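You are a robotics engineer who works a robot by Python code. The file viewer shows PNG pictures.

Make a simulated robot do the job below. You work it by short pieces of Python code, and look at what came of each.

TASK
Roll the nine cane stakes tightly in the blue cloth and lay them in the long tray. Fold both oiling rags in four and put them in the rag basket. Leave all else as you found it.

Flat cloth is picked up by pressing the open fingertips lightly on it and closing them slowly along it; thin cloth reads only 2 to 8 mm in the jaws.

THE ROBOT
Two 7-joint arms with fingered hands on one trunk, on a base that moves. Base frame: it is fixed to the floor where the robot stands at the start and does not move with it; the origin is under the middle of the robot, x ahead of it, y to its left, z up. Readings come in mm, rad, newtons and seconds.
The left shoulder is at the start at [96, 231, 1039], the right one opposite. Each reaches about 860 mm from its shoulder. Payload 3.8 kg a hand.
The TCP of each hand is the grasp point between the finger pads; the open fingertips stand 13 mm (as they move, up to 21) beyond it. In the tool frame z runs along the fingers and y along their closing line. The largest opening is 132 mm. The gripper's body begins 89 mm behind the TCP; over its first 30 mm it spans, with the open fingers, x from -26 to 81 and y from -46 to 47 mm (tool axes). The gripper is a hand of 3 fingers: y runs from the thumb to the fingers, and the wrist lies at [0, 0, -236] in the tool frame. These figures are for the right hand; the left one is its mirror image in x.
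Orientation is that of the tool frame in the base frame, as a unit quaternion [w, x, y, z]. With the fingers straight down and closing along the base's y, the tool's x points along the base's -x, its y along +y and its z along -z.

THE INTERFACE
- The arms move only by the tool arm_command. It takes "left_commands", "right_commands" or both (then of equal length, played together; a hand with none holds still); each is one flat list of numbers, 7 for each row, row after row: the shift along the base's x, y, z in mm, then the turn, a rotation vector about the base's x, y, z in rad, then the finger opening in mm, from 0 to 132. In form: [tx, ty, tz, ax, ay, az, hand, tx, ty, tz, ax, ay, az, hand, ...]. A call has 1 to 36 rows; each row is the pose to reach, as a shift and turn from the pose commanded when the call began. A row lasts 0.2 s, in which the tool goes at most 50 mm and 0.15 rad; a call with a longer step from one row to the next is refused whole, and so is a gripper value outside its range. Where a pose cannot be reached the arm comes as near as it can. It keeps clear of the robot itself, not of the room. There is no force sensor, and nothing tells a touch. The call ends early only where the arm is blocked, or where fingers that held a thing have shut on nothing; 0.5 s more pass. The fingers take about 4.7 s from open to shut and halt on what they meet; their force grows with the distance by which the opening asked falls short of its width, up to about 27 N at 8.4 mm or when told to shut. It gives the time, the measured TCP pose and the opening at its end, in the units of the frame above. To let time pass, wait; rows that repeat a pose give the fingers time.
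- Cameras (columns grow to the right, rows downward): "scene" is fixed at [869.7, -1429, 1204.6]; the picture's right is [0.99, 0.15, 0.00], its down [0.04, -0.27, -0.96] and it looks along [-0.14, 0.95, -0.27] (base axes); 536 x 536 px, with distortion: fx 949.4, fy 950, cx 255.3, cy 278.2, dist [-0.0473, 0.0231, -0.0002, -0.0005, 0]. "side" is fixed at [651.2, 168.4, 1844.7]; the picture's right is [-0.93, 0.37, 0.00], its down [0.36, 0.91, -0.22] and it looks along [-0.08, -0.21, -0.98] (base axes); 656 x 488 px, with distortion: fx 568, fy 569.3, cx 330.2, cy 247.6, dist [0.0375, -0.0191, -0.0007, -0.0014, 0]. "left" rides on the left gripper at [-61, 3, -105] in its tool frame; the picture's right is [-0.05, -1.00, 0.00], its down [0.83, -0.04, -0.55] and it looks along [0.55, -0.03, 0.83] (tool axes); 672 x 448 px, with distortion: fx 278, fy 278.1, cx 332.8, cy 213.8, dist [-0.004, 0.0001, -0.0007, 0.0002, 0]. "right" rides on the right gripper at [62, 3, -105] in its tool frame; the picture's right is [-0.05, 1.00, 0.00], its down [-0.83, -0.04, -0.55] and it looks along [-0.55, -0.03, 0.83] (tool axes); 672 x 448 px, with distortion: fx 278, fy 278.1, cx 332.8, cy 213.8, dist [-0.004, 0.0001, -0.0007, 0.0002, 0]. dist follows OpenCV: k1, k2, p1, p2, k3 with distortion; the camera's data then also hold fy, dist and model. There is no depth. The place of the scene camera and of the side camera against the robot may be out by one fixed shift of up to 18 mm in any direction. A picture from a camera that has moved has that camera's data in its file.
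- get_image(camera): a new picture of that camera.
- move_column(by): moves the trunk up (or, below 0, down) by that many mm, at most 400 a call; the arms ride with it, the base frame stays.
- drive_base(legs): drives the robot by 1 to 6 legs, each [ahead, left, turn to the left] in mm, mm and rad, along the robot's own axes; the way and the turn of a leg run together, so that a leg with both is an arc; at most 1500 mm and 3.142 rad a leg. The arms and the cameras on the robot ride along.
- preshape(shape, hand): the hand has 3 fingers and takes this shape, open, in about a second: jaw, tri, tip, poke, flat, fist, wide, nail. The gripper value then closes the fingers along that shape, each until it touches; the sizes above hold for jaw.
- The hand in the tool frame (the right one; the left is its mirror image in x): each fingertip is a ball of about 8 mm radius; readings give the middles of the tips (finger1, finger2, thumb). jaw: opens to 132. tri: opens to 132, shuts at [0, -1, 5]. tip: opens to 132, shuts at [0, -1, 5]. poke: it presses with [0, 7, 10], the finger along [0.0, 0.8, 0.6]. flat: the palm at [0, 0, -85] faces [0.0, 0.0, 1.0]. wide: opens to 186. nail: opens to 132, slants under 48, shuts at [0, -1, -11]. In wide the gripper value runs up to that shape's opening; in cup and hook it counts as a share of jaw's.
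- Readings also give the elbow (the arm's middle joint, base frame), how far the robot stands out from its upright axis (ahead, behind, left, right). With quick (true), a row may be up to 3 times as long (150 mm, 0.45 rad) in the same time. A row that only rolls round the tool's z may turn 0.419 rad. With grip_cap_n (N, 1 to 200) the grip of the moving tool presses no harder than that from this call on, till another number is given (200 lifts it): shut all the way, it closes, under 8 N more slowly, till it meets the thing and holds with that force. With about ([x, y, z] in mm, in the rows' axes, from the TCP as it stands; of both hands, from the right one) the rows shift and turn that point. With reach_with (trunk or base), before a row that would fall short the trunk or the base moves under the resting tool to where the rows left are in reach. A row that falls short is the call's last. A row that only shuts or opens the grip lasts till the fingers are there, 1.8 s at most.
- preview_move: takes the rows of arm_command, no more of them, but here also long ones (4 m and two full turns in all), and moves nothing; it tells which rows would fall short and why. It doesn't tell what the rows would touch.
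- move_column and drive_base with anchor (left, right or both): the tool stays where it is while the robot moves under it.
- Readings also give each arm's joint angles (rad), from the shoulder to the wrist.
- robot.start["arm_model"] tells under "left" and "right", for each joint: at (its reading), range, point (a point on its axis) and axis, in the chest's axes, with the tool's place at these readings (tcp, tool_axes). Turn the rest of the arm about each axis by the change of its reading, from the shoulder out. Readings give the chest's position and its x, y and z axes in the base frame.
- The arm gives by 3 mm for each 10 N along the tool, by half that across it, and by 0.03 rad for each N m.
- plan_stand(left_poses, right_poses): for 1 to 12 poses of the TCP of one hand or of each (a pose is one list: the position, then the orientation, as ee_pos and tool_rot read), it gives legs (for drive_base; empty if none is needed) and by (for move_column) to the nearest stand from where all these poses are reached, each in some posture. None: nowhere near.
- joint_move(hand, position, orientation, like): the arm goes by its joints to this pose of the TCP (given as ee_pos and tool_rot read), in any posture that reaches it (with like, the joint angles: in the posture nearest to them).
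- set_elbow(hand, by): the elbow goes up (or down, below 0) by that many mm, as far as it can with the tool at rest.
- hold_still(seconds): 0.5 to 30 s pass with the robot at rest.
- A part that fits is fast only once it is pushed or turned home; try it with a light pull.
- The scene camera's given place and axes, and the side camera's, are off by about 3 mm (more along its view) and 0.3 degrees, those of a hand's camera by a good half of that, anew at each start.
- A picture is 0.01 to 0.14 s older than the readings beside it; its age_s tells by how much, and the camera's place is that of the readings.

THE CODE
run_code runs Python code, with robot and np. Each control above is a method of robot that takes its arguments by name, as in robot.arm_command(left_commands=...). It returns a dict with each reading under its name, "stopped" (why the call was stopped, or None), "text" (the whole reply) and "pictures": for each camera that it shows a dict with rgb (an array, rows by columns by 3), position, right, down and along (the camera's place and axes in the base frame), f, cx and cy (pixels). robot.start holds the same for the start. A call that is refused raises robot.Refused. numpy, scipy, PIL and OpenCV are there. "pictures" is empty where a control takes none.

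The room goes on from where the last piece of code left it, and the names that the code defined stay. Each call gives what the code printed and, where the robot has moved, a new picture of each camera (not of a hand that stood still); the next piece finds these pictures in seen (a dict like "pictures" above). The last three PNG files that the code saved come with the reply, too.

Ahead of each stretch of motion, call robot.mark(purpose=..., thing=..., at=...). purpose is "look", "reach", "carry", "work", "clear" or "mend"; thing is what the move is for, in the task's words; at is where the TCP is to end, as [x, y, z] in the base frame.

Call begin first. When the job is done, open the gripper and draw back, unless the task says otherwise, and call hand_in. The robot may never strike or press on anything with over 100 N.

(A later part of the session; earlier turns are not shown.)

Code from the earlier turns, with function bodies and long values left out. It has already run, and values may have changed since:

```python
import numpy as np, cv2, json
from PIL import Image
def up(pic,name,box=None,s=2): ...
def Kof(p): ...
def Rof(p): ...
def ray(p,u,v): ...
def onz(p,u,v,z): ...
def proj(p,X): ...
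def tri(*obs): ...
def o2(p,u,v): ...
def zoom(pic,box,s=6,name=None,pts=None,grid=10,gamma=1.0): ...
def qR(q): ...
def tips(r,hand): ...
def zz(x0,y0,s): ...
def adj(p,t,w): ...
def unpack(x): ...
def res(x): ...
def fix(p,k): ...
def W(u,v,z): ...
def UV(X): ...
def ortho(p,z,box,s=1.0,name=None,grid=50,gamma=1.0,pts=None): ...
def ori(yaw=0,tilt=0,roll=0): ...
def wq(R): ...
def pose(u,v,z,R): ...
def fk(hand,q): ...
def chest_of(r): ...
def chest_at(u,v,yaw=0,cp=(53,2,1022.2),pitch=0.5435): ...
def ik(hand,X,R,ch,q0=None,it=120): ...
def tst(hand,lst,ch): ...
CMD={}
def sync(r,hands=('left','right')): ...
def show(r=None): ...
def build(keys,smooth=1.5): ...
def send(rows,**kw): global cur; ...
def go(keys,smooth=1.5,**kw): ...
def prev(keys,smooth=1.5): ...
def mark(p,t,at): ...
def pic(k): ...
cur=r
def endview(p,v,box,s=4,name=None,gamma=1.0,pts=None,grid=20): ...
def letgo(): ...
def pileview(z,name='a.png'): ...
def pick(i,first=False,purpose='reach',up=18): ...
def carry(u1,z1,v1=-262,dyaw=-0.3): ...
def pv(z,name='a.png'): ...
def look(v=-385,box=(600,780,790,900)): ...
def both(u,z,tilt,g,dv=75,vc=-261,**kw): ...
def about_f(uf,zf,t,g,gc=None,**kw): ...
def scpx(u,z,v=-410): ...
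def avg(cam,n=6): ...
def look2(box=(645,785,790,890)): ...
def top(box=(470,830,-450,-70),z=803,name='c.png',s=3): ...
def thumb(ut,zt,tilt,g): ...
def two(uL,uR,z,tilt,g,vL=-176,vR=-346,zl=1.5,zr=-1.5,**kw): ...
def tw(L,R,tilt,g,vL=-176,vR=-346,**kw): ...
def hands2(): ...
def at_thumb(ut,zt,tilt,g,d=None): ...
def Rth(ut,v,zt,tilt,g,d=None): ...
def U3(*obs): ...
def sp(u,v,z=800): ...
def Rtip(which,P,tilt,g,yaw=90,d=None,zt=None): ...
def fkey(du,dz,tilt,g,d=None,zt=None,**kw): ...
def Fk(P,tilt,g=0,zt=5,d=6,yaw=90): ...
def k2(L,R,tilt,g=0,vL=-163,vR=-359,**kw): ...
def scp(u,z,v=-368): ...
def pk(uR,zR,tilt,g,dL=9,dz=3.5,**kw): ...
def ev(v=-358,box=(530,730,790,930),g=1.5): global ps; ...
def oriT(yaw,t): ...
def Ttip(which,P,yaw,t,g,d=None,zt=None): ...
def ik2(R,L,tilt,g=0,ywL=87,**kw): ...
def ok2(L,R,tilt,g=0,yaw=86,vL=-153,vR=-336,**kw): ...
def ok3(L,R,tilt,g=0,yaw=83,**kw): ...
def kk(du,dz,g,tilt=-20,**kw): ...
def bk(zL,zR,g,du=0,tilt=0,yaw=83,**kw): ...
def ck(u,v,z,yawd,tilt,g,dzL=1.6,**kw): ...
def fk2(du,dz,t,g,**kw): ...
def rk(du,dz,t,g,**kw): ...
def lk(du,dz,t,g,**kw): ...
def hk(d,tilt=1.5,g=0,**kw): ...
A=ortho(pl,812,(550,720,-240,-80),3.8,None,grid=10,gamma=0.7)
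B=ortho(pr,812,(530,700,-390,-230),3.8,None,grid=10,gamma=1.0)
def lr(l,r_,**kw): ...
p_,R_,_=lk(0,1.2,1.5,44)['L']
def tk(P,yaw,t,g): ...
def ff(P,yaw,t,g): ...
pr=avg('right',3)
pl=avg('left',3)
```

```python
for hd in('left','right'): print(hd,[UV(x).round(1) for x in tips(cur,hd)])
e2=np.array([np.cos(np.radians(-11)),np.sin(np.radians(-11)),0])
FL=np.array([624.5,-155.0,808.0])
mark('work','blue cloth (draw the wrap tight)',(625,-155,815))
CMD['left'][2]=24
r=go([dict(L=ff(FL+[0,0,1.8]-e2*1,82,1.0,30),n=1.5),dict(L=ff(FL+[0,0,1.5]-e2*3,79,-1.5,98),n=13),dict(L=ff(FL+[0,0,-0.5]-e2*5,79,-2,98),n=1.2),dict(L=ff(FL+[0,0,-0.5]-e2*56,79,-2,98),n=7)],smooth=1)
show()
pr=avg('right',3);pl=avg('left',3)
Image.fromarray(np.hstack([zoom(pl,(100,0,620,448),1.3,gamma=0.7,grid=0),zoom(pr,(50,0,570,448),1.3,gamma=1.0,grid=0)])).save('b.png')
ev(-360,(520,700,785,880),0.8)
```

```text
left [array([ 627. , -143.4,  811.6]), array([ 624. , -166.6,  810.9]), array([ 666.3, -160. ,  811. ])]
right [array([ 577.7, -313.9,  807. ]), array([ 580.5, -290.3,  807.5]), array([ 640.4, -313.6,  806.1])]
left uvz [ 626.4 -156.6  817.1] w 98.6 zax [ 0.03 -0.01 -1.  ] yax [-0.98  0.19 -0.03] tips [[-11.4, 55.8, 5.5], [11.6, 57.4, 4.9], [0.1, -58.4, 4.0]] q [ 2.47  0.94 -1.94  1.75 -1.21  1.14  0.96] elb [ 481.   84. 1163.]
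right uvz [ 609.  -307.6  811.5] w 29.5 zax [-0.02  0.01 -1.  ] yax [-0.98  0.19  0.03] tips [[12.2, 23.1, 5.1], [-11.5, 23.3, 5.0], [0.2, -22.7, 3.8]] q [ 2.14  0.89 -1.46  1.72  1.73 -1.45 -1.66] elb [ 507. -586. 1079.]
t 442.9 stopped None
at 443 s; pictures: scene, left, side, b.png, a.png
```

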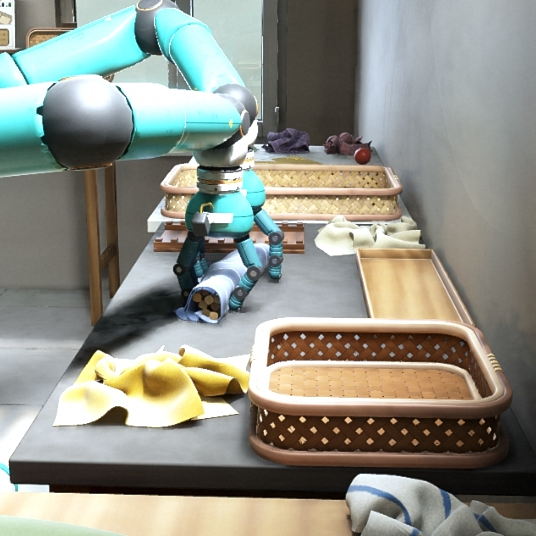

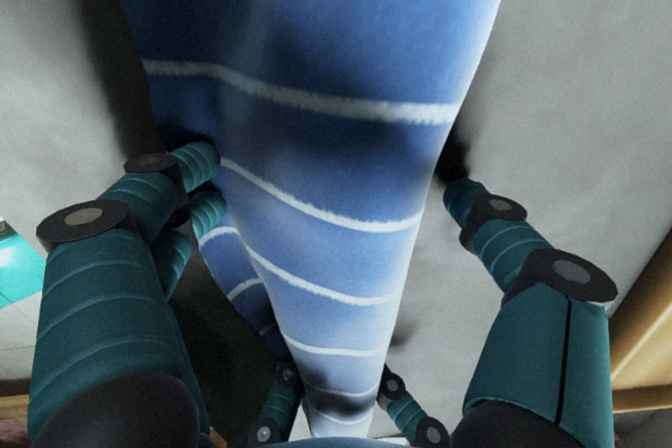

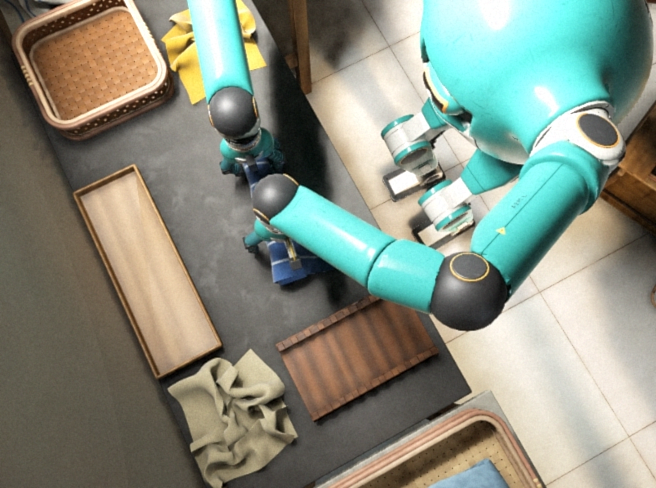

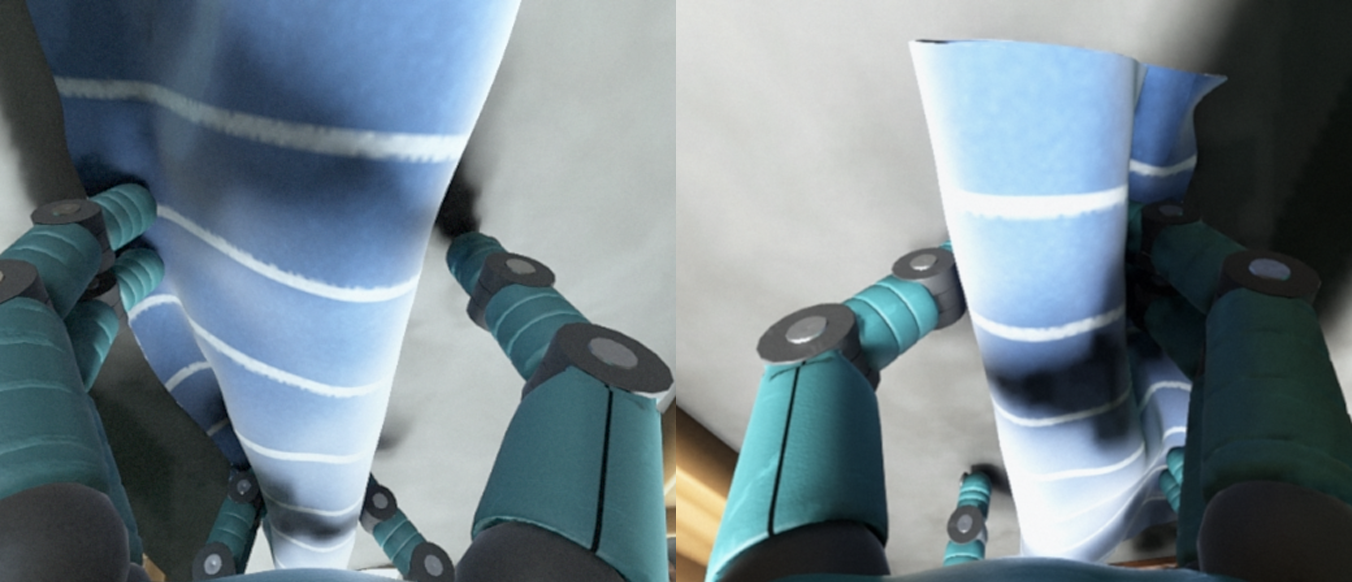

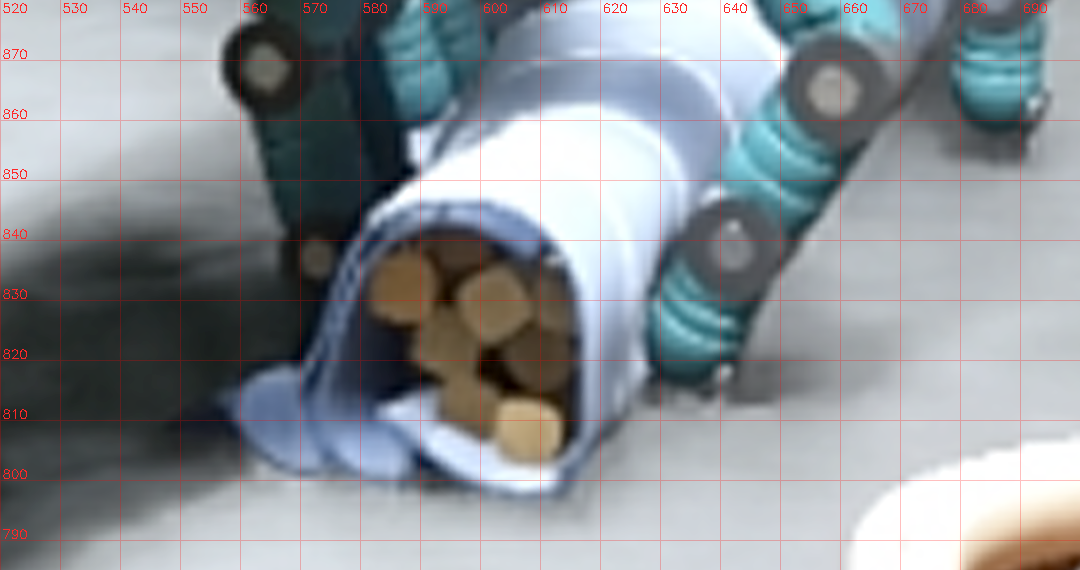

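```python
for hd in('left','right'): print(hd,[UV(x).round(1) for x in tips(cur,hd)])
print(CMD['right'][2])
mark('work','blue cloth (pin the tightened wrap)',(640,-158,814))
r=go([dict(L=tk((683,-167,810.5),79,6,97),n=1.5),dict(L=tk((682,-167,810),79,11.5,76),n=4),dict(L=tk((681,-167,809.5),79,0.5,70),n=2.5),
      dict(L=ff((605,-152,809.0),79,1.3,56),n=3),dict(L=ff((611,-153,809.0),79,1.5,41),n=4.5)],smooth=1)
show()
pr=avg('right',3);pl=avg('left',3)
Image.fromarray(np.hstack([zoom(pl,(100,0,620,448),1.3,gamma=0.7,grid=0),zoom(pr,(50,0,570,448),1.3,gamma=1.0,grid=0)])).save('b.png')
ev(-360,(520,700,785,880),0.8)
```

```text
left [array([ 574. , -134.8,  810.1]), array([ 568. , -157.1,  810.7]), array([ 683.8, -168. ,  814.7])]
right [array([ 583.8, -315.1,  807. ]), array([ 588.2, -291.8,  807.1]), array([ 631.1, -312.1,  807.1])]
42.0
left uvz [ 640.7 -159.9  814.3] w 37.8 zax [-0.02  0.   -1.  ] yax [-0.98  0.19  0.02] tips [[-11.2, 24.8, 4.9], [11.8, 24.8, 5.2], [0.4, -25.9, 3.5]] q [ 2.43  0.9  -1.91  1.63 -1.15  1.2   0.87] elb [ 489.   74. 1151.]
right uvz [ 608.8 -307.4  811.6] w 29.5 zax [-0.02  0.01 -1.  ] yax [-0.98  0.19  0.03] tips [[12.2, 23.1, 5.1], [-11.5, 23.3, 5.0], [0.2, -22.7, 3.8]] q [ 2.14  0.89 -1.46  1.72  1.73 -1.45 -1.66] elb [ 507. -586. 1079.]
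t 447.8 stopped None
at 448 s; pictures: scene, left, side, b.png, a.png
```

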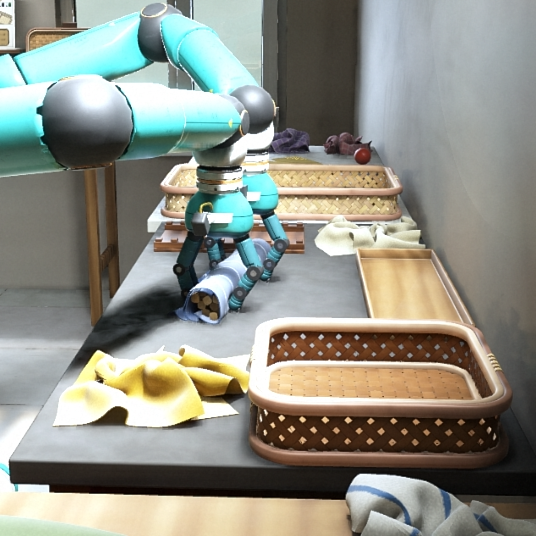

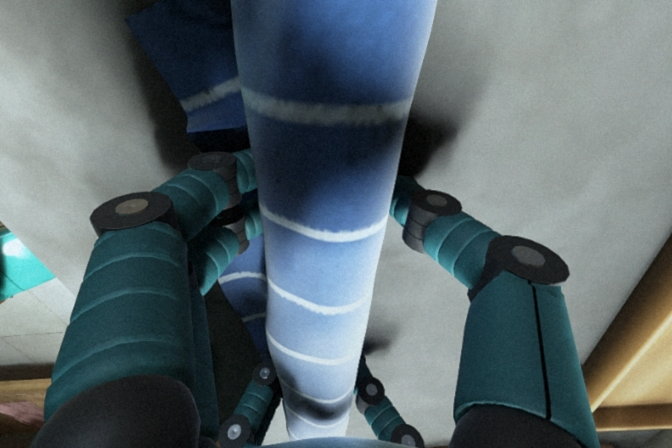

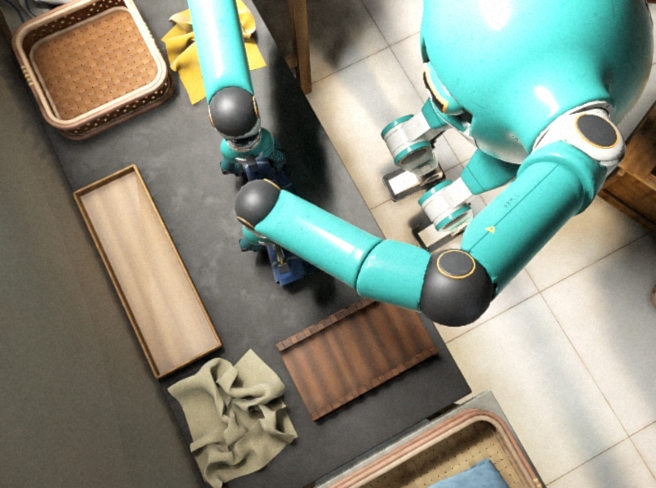

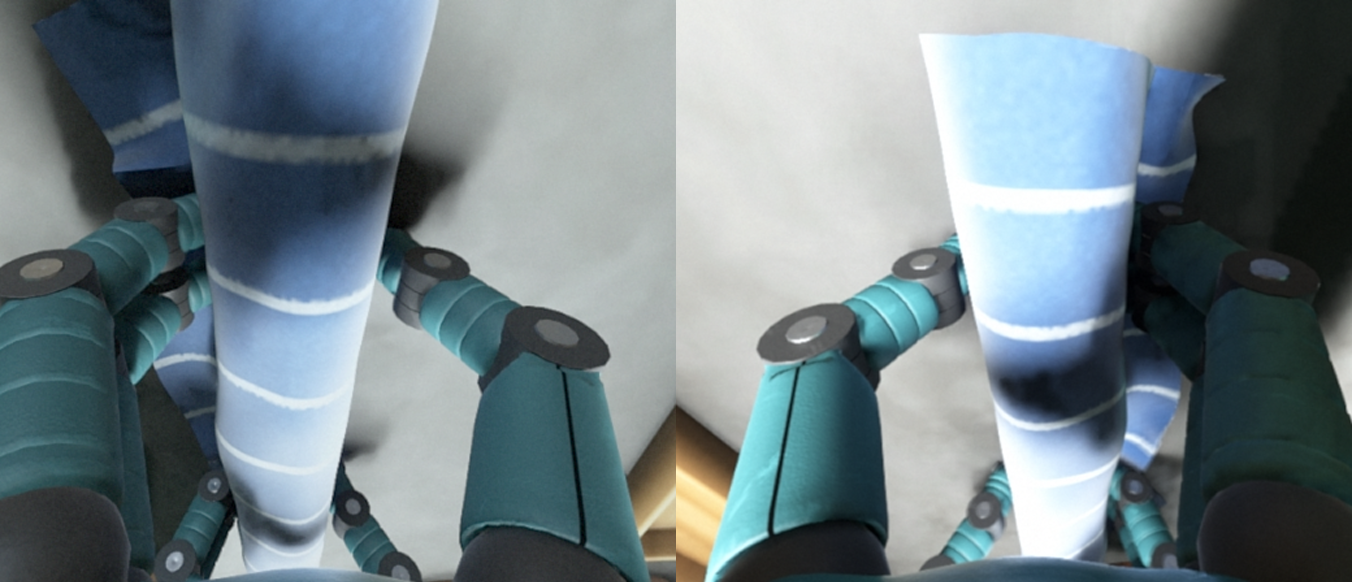

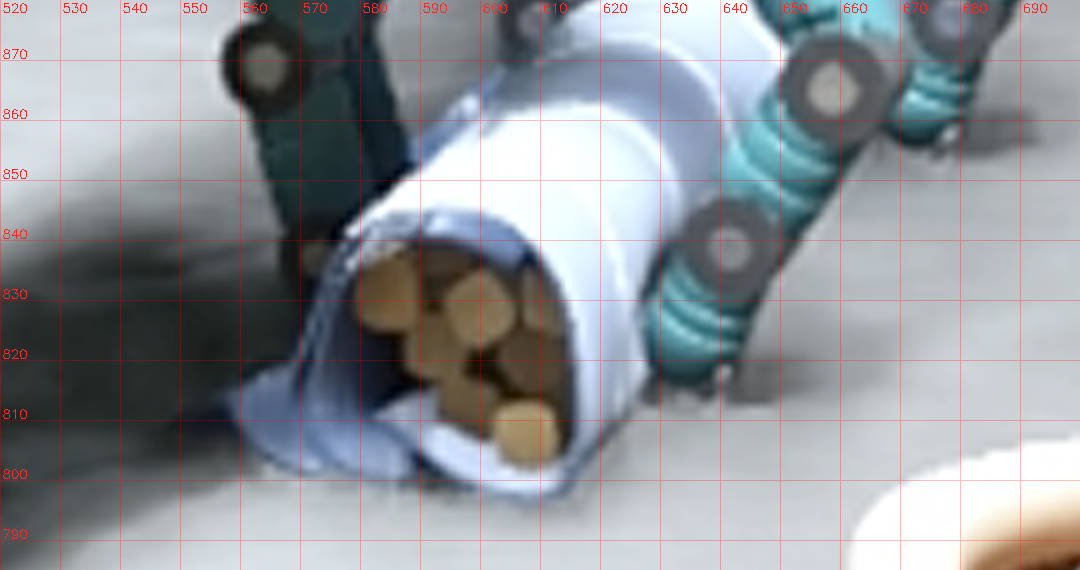

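```python
HL=UV(CMD['left'][0]);HR=UV(CMD['right'][0]);print(HL,HR)
CMD['left'][2]=0;CMD['right'][2]=0
def hk(d,tilt=1.5,g=0,**kw): return dict(L=(tuple(HL+d),oriT(79,tilt),g),R=(tuple(HR+d),oriT(79,tilt),g),**kw)
mark('carry','stakes rolled in the blue cloth',(865,-229,830))
r=go([hk(np.array([0,0,0.6]),n=3),hk(np.array([0,0,8.]),n=3),hk(np.array([0,0,30.]),n=4)],smooth=0.5,grip_cap_n=11)
show()
pr=avg('right',3);pl=avg('left',3)
Image.fromarray(np.hstack([zoom(pl,(100,0,620,448),1.3,gamma=0.7,grid=0),zoom(pr,(50,0,570,448),1.3,gamma=1.0,grid=0)])).save('b.png')
ev(-360,(520,700,785,900),0.8)
```

```text
[ 639.83123605 -158.60422458  813.23261089] [ 609.32188145 -307.69959638  809.91952241]
left uvz [ 640.5 -159.8  843.4] w 18.4 zax [-0.02  0.   -1.  ] yax [-0.98  0.19  0.02] tips [[-11.8, 14.6, 4.7], [12.2, 13.7, 5.3], [0.0, -16.8, 2.6]] q [ 2.48  0.92 -1.91  1.62 -1.1   1.24  0.85] elb [ 482.   74. 1167.]
right uvz [ 609.4 -307.5  839.7] w 18.7 zax [-0.03  0.01 -1.  ] yax [-0.98  0.19  0.03] tips [[12.1, 16.4, 4.6], [-12.1, 15.0, 3.6], [0.2, -14.7, 2.8]] q [ 2.17  0.9  -1.42  1.71  1.77 -1.5  -1.66] elb [ 504. -586. 1091.]
t 452.3 stopped None
at 452 s; pictures: scene, right, left, side, b.png, a.png
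```

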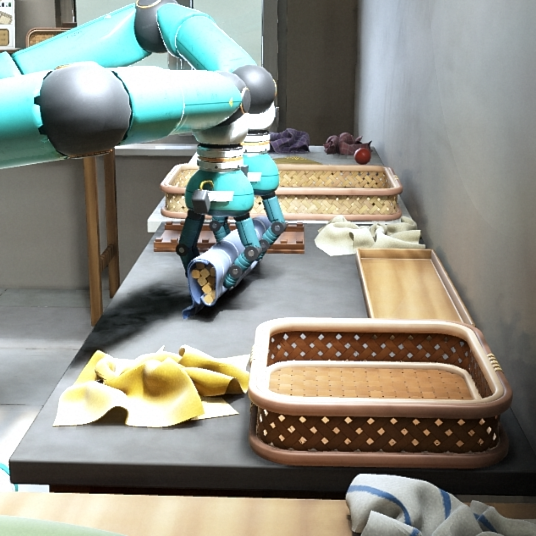

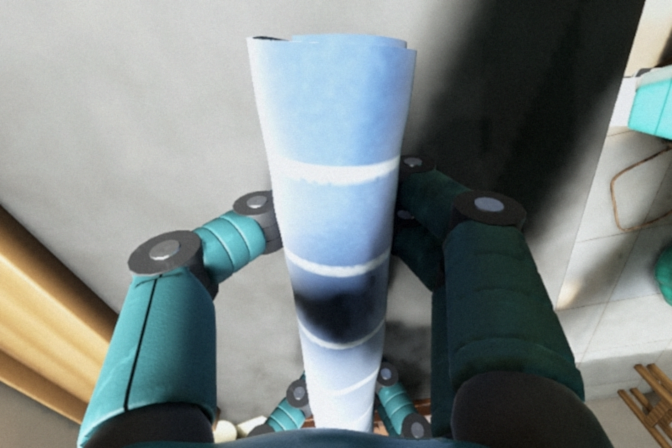

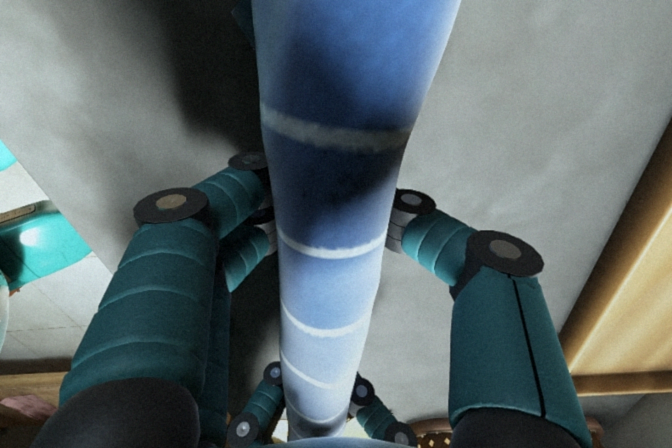

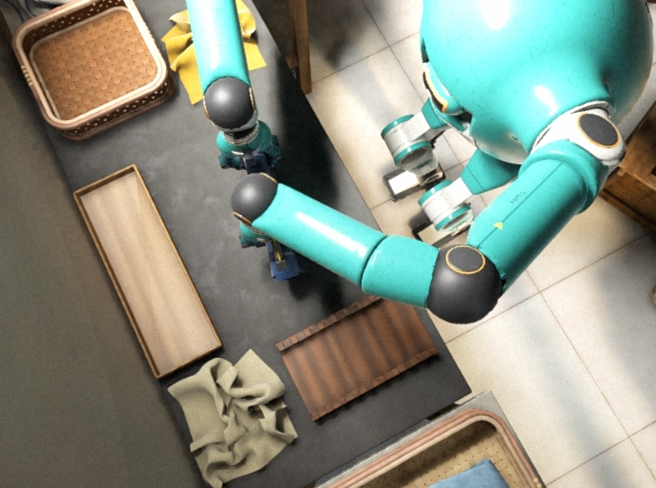

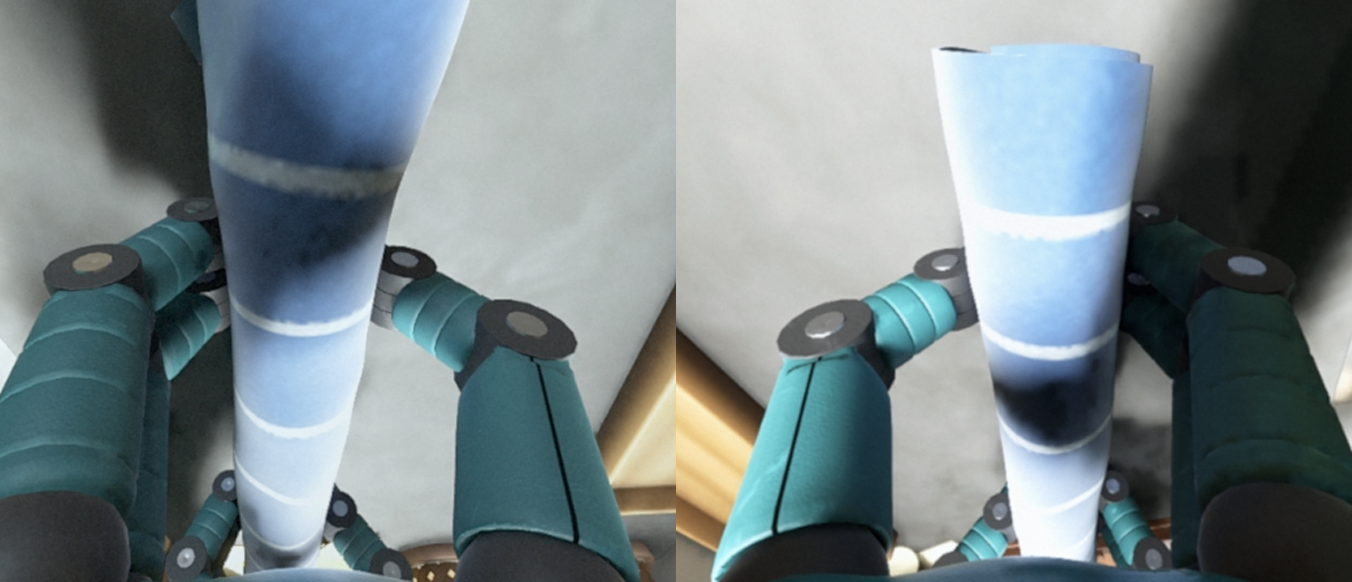

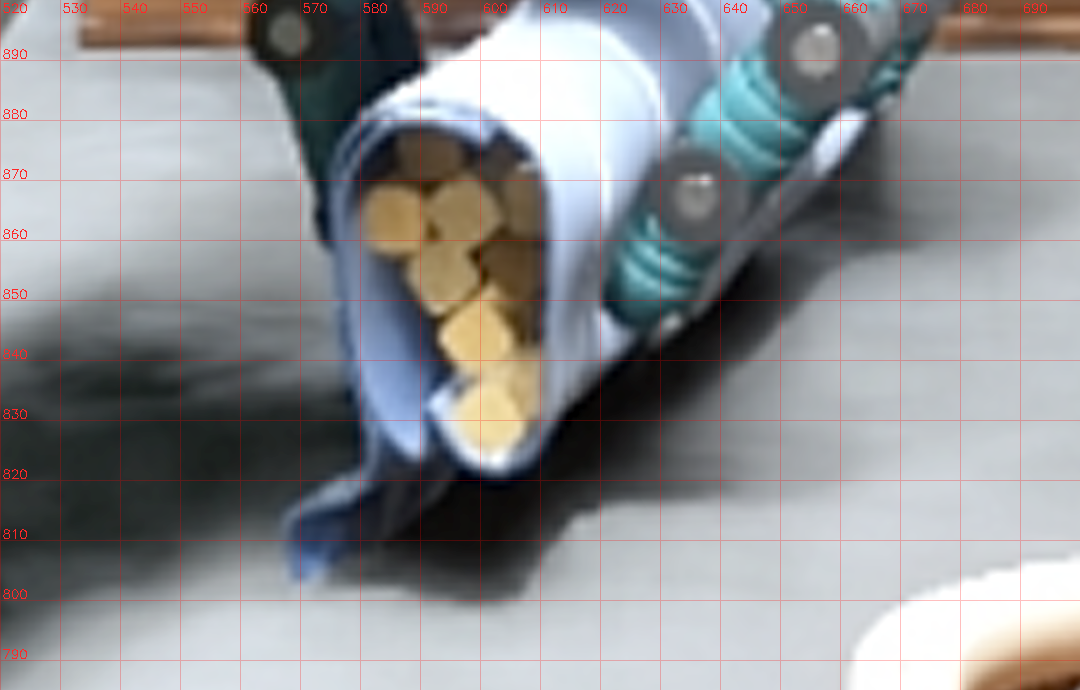

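```python
C0=(HL+HR)/2; half=np.linalg.norm((HL-HR)[:2])/2;y0=np.degrees(np.arctan2(-(HL-HR)[0],(HL-HR)[1]));print(C0,half,y0)
def ck(u,v,z,yawd,tilt,g,dzL=1.65,**kw):
    a=np.radians(yawd); ax=np.array([-np.sin(a),np.cos(a),0])
    c=np.array([u,v,z]); R_=oriT(79+yawd-y0,tilt)
    return dict(L=(tuple(c+ax*half+[0,0,dzL]),R_,g),R=(tuple(c-ax*half-[0,0,dzL]),R_,g),**kw)
r=go([ck(C0[0]+6,C0[1],862,y0+2,0,0,n=2),ck(700,-230,890,0,-10,0,n=5)],smooth=2)
r=robot.drive_base(legs=[[80,0,0]]);cur=r;sync(r);print(r['text'][:300])
show()
pr=avg('right',3);pl=avg('left',3)
Image.fromarray(np.hstack([zoom(pl,(100,0,672,448),1.2,gamma=0.8,grid=0),zoom(pr,(0,0,572,448),1.2,gamma=1.0,grid=0)])).save('b.png')
ev(-360,(720,950,785,940),1.0)
```

```text
[ 624.57655875 -233.15191048  811.57606665] 76.09246120942711 -11.564768724716917
clock: 458.1
left_ee_pos: [793.0, -71.7, 891.9]
left_tool_rot: [-0.067, 0.743, -0.663, 0.057]
left_width: 18.0
left_shape: jaw
left_fingertips: [[-11.8, 14.6, 4.7], [12.2, 13.7, 5.3], [0.0, -16.8, 2.6]]
left_joint angles: [2.559, 0.913, -1.92, 1.534, -1.201, 1.216, 1.026]
left_elbow: [544.1, 128.1, 
left uvz [ 780.9 -155.6  891.9] w 18.0 zax [ 0.18  0.01 -0.98] yax [-0.98 -0.01 -0.18] tips [[-11.8, 14.6, 4.7], [12.2, 13.7, 5.3], [0.0, -16.8, 2.6]] q [ 2.56  0.91 -1.92  1.53 -1.2   1.22  1.03] elb [ 555.   70. 1187.]
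right uvz [ 780.3 -306.3  888.1] w 18.7 zax [ 0.17 -0.   -0.98] yax [-0.98 -0.01 -0.17] tips [[11.8, 15.1, 4.1], [-12.1, 15.0, 3.6], [-0.1, -13.8, 1.3]] q [ 2.25  0.84 -1.42  1.48  1.64 -1.51 -2.01] elb [ 587. -564. 1110.]
t 458.1 stopped None
at 458 s; pictures: scene, right, left, side, b.png, a.png
```

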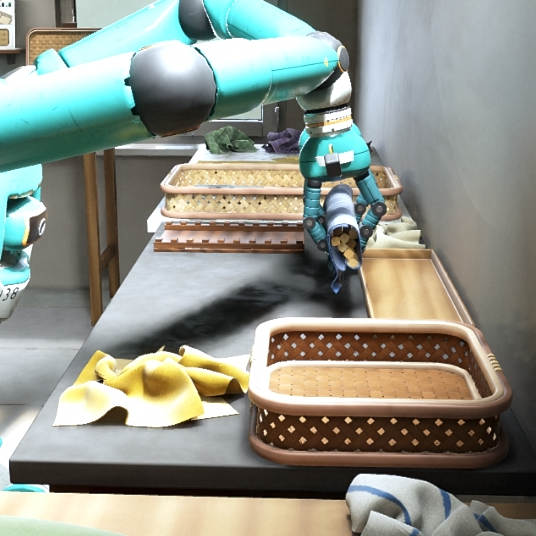

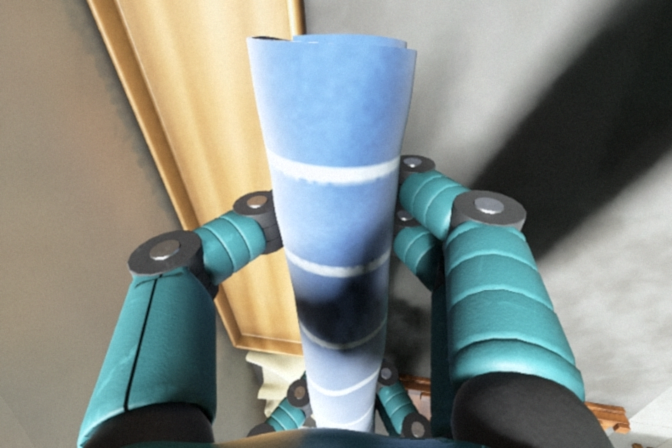

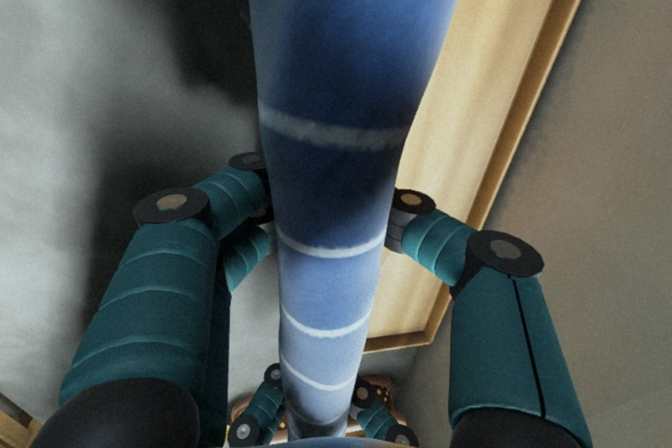

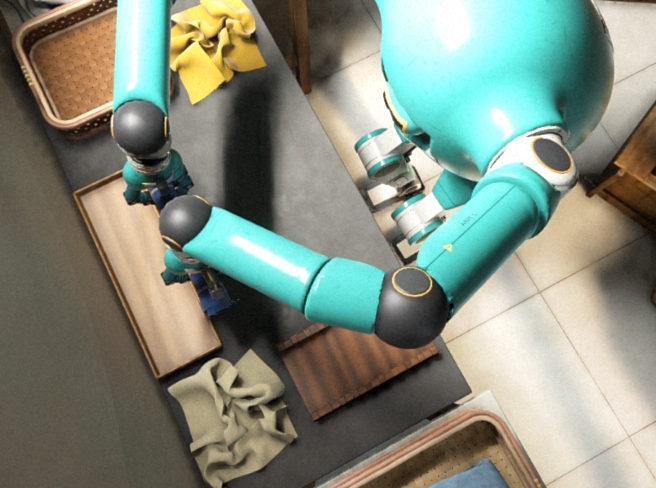

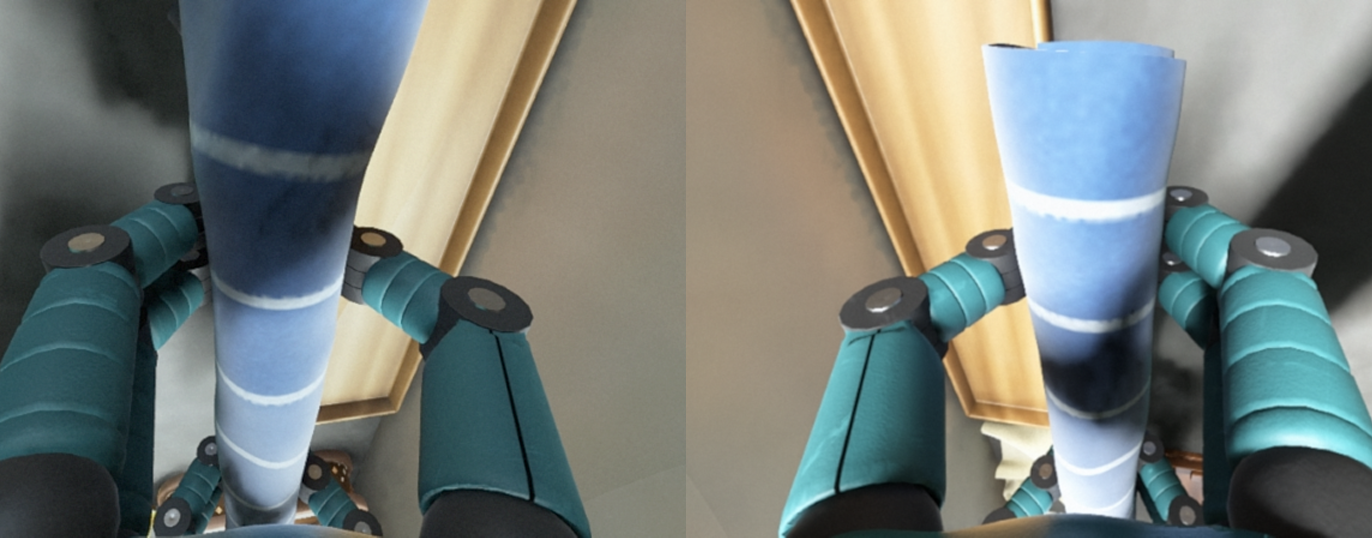

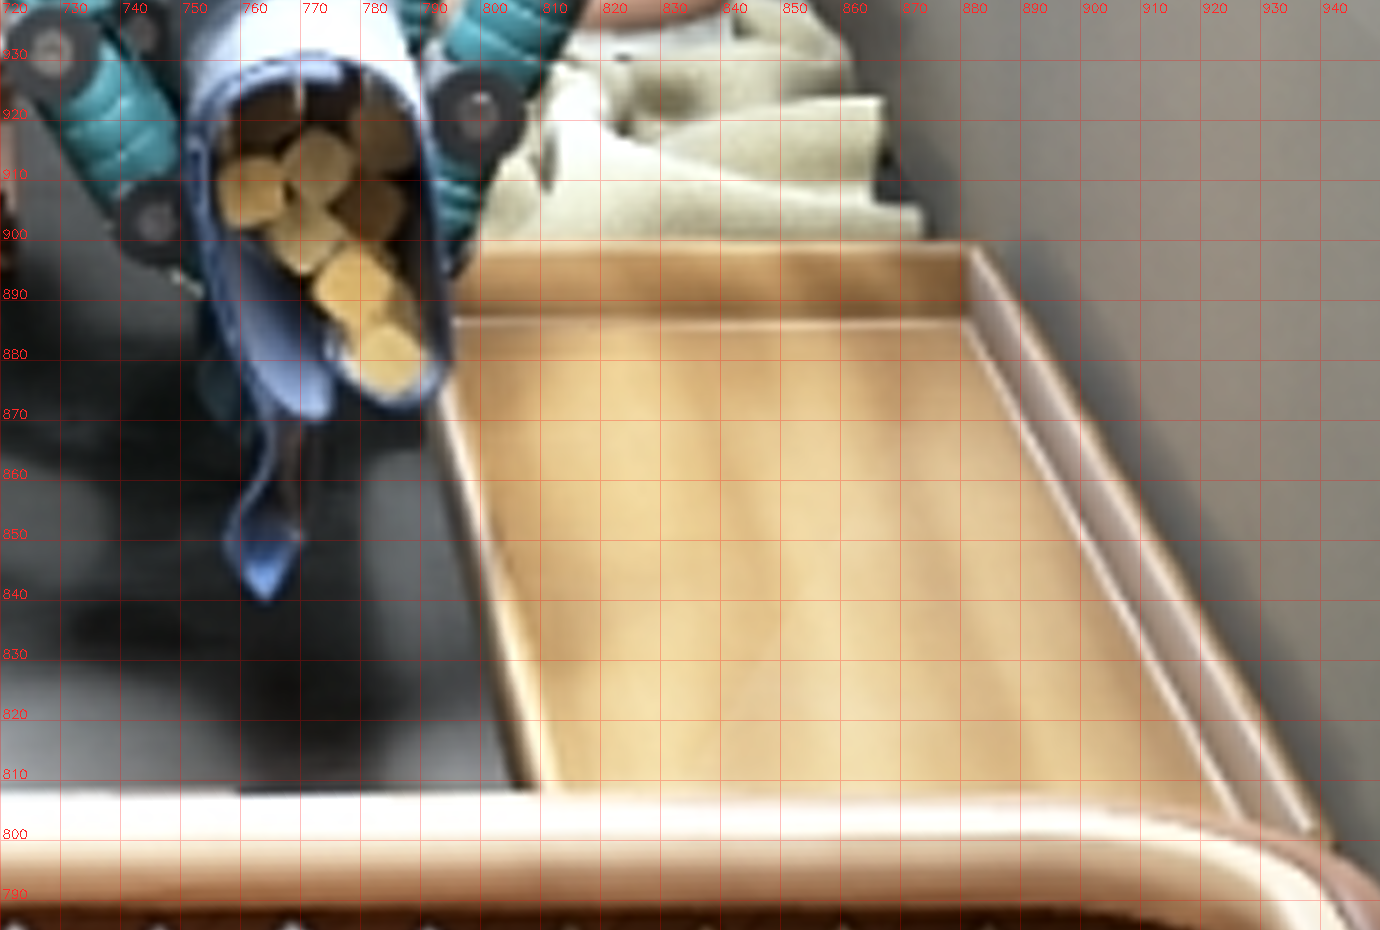

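```python
sd=avg('side',3)
A=zoom(pr,(200,290,320,380),5,grid=10);B=zoom(pl,(350,290,470,380),5,gamma=0.7,grid=10)
Image.fromarray(np.hstack([A,B])).save('b.png')
A=zoom(sd,(130,330,240,400),6,grid=10);B=zoom(sd,(60,150,170,220),6,grid=10)
Image.fromarray(np.hstack([A,B])).save('c.png')
```

```text
at 458 s; pictures: b.png, c.png
```

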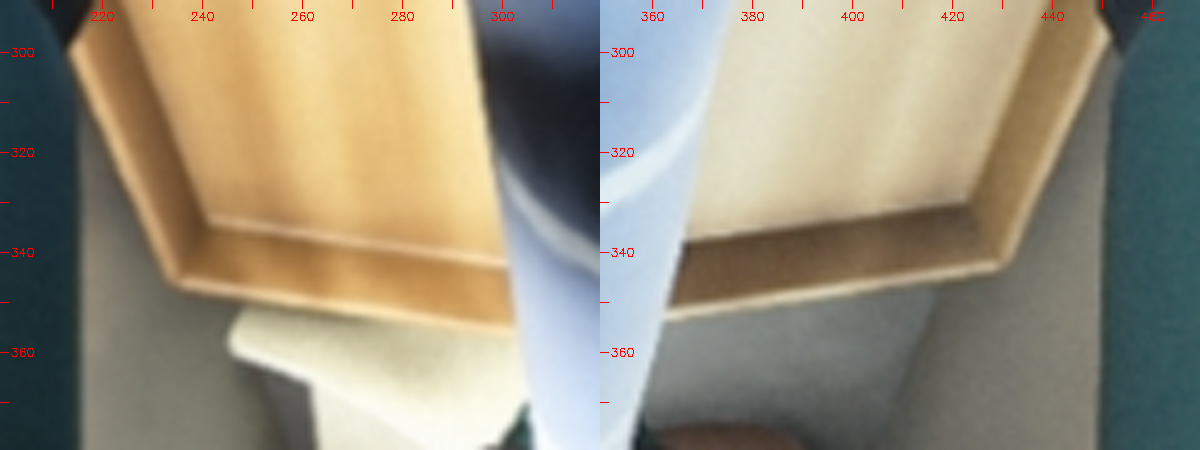

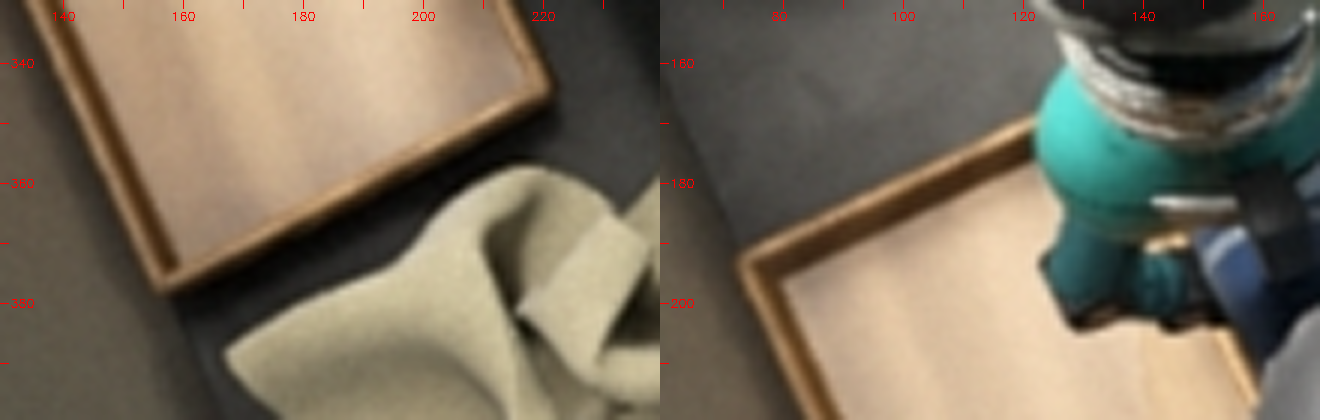

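```python
print('left floor',U3((pr,241.5,333),scp(881,886.8,-360)),U3((pr,241.5,333),scp(881,886.8,-360),(sd,159.5,373.5)))
print('left rim',U3((pr,234.5,346),scp(882,899,-360)),U3((pr,234.5,346),scp(882,899,-360),(sd,156.5,376.5)))
print('right floor',U3((pl,423,330),(sd,80,195.5)))
print('right rim',U3((pl,429.5,342.5),(sd,74,193.5)))
for (x,y) in [(413,360),(407,377)]: print('wall foot L',UV(onz(pl,x,y,799.5)).round(1))
for (x,y) in [(250,362),(255,378)]: print('wall foot R',UV(onz(pr,x,y,799.5)).round(1))
for (x,y) in [(62,170),(72,190),(160,382),(166,398)]: print('wall foot side',UV(onz(sd,x,y,799.5)).round(1))
print('near rim',UV(onz(sd,220.5,345,822)).round(1),UV(onz(pr,299,20,822)).round(1))
```

```text
left floor (array([928.4, -36.8, 802.5]), [0.7, 0.7]) (array([926.1, -47. , 806.6]), [2.7, 1.9, 1.8])
left rim (array([930.8, -33. , 818.1]), [1.7, 1.7]) (array([928.5, -42.7, 821.8]), [2.8, 2.6, 1.8])
right floor (array([ 929.2, -415.6,  802.1]), [3.1, 3.1])
right rim (array([ 931.9, -416.7,  818.8]), [1.6, 1.6])
wall foot L [ 937.4 -492.7  799.5]
wall foot L [ 938.9 -542.7  799.5]
wall foot R [937.2  45.8 799.5]
wall foot R [939.9  95.8 799.5]
wall foot side [ 937.6 -481.   799.5]
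wall foot side [ 936.2 -435.4  799.5]
wall foot side [934.3 -35.4 799.5]
wall foot side [936.1  -5.6 799.5]
near rim [810.3 -40.6 822. ] [ 804.9 -371.3  822. ]
at 458 s; pictures: none, as the robot has not moved
```

```python
mark('carry','stakes rolled in the blue cloth',(866,-229,823))
keys=[ck(860,-229,888,0,-16,0,dzL=2,n=3),ck(893,-229,866,0,-19,0,dzL=2,n=2.5),ck(893,-229,853,0,-19,0,dzL=2,n=1.5),ck(880,-229,845,0,-14,0,dzL=2,n=2),ck(871,-229,834,0,-9,0,dzL=2,n=2),ck(866,-229,824,0,-5,0,dzL=2,n=2.5)]
rr=prev(keys,1.2)
```

```text
15 rows: every row is in reach
left fingertips at the last pose, as now bent (base frame): [[863.0, -50.0, 820.0], [866.0, -74.0, 820.0], [895.0, -58.0, 824.0]]
right fingertips at the last pose, as now bent (base frame): [[881.0, -225.0, 817.0], [878.0, -201.0, 817.0], [908.0, -210.0, 821.0]]
at 458 s; pictures: scene, side
```

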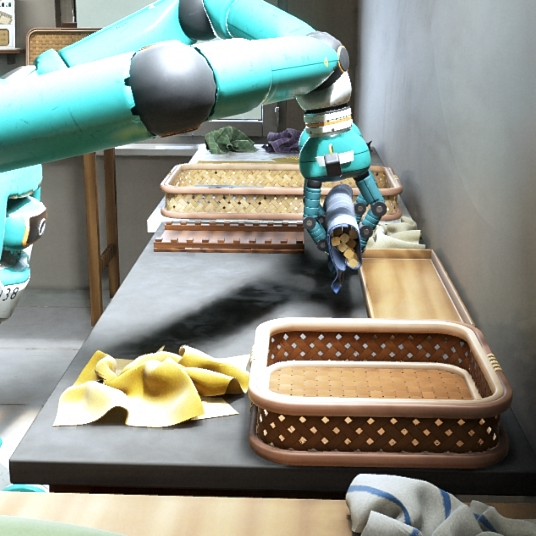

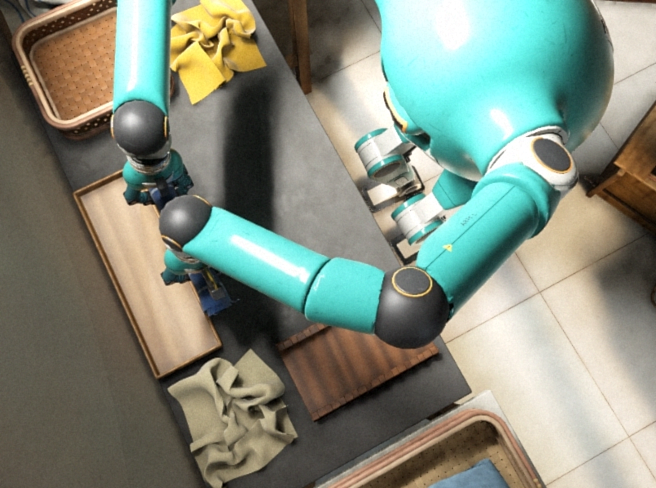

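```python
half=75.5
keys=[ck(860,-229,888,0,-16,0,dzL=2,n=3),ck(893,-229,866,0,-19,0,dzL=2,n=2.5),ck(893,-229,853,0,-19,0,dzL=2,n=1.5),ck(880,-229,845,0,-14,0,dzL=2,n=2),ck(871,-229,834,0,-9,0,dzL=2,n=2),ck(866,-229,824,0,-5,0,dzL=2,n=2.5)]
r=go(keys,smooth=1.2)
show()
pr=avg('right',3);pl=avg('left',3)
Image.fromarray(np.hstack([zoom(pl,(100,0,620,448),1.3,gamma=0.8,grid=0),zoom(pr,(50,0,570,448),1.3,gamma=1.0,grid=0)])).save('b.png')
ev(-360,(780,950,785,900),1.0)
```

```text
left uvz [ 866.8 -153.9  827.4] w 18.4 zax [ 0.09  0.   -1.  ] yax [-1.   -0.01 -0.09] tips [[-11.8, 14.6, 4.7], [12.2, 13.7, 5.3], [-0.5, -16.4, 2.6]] q [ 2.31  0.66 -1.84  0.92 -1.14  1.31  0.68] elb [ 597.    5. 1105.]
right uvz [ 866.2 -304.7  822.8] w 18.7 zax [ 0.08  0.   -1.  ] yax [-1.   -0.01 -0.08] tips [[11.8, 15.1, 4.1], [-12.1, 15.0, 3.6], [-0.1, -13.8, 1.3]] q [ 2.15  0.55 -1.42  0.82  1.64 -1.5  -2.42] elb [ 605. -481. 1058.]
t 461.5 stopped None
at 462 s; pictures: scene, right, left, side, b.png, a.png
```

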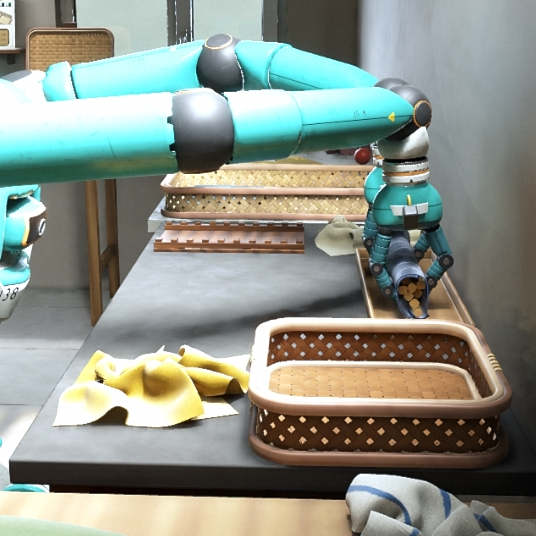

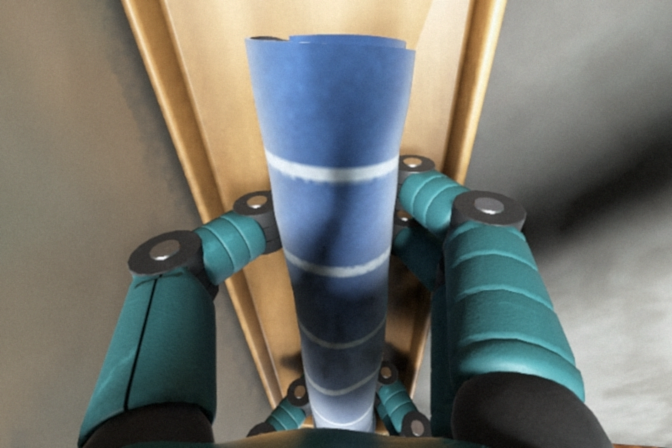

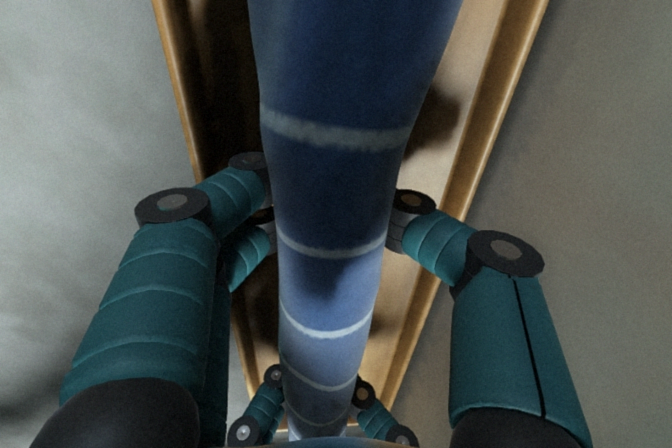

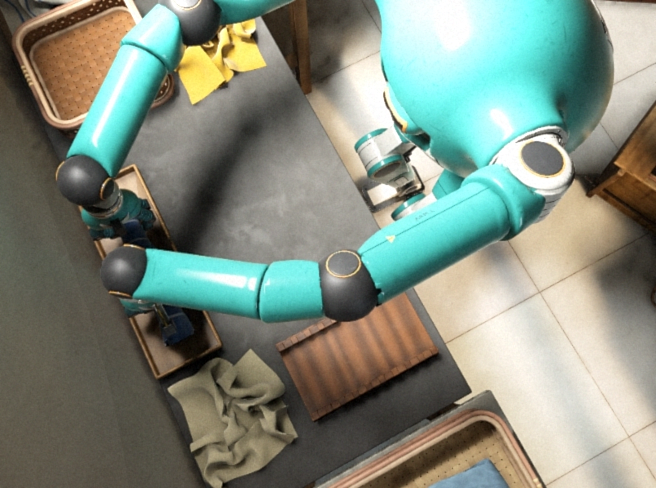

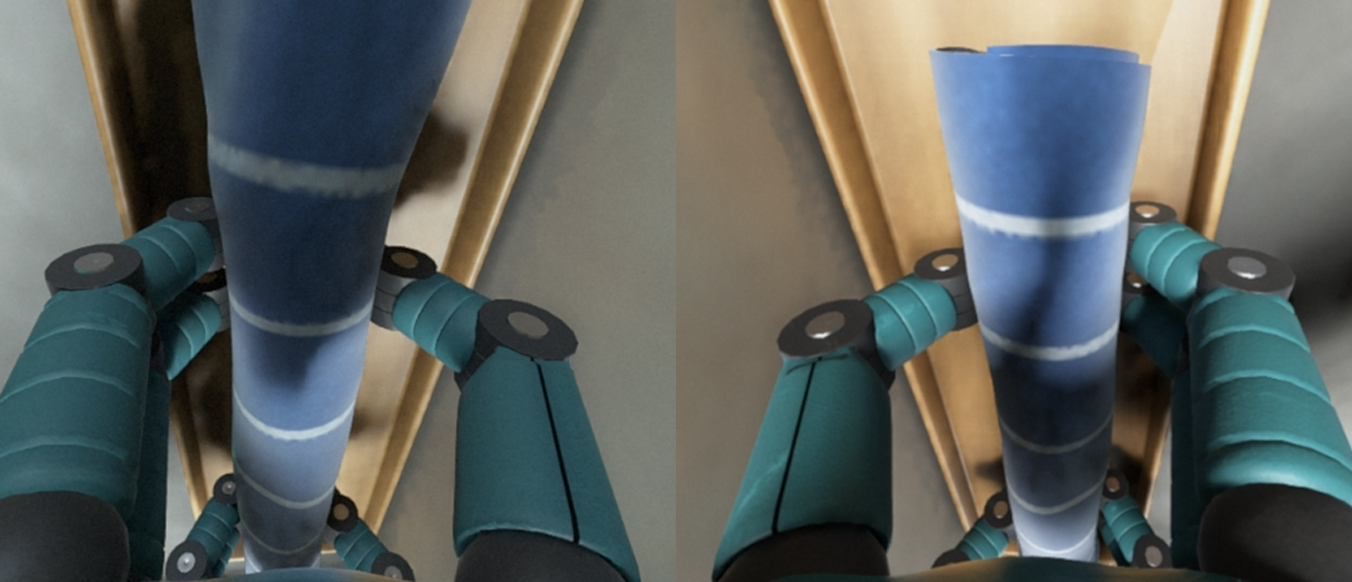

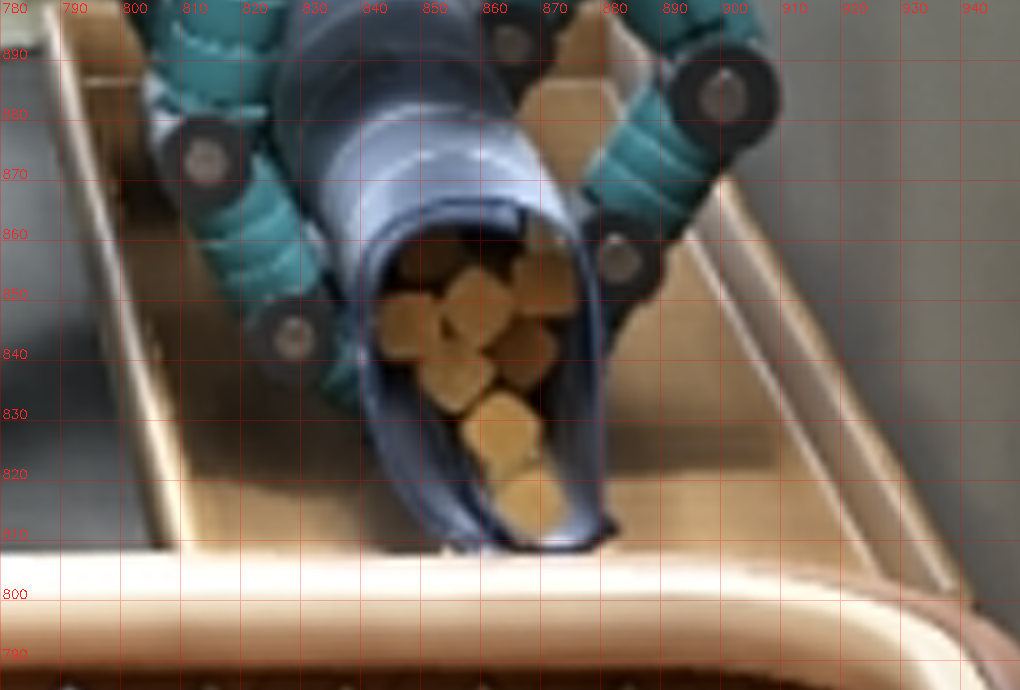

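```python
mark('clear','stakes rolled in the blue cloth',(866,-229,822))
r=go([ck(866,-229,821,0,-4,0,dzL=2,n=1.5)],smooth=0.5)
CMD['left'][2]=17;CMD['right'][2]=17
r=go([ck(865.5,-229,819.5,0,-2,32,dzL=2,n=4.5),ck(865,-229,819.5,0,-1.5,50,dzL=2,n=5.5)],smooth=0.5)
show()
pr=avg('right',3);pl=avg('left',3)
Image.fromarray(np.hstack([zoom(pl,(100,0,620,448),1.3,gamma=0.8,grid=0),zoom(pr,(50,0,570,448),1.3,gamma=1.0,grid=0)])).save('b.png')
ev(-360,(780,950,785,900),0.8)
```

```text
left uvz [ 865.6 -154.   822. ] w 51.5 zax [ 0.02 -0.01 -1.  ] yax [-1.   -0.01 -0.02] tips [[-12.3, 33.8, 5.2], [11.7, 36.1, 5.4], [0.4, -34.0, 4.1]] q [ 2.28  0.61 -1.83  0.79 -1.1   1.39  0.6 ] elb [ 600.  -10. 1092.]
right uvz [ 865.5 -303.9  817.5] w 48.6 zax [ 0.03  0.   -1.  ] yax [-1.   -0.01 -0.03] tips [[12.1, 34.1, 5.8], [-11.9, 32.2, 4.9], [-0.3, -33.9, 4.7]] q [ 2.14  0.49 -1.41  0.68  1.66 -1.54 -2.5 ] elb [ 605. -463. 1052.]
t 465.2 stopped None
at 465 s; pictures: scene, right, left, side, b.png, a.png
```

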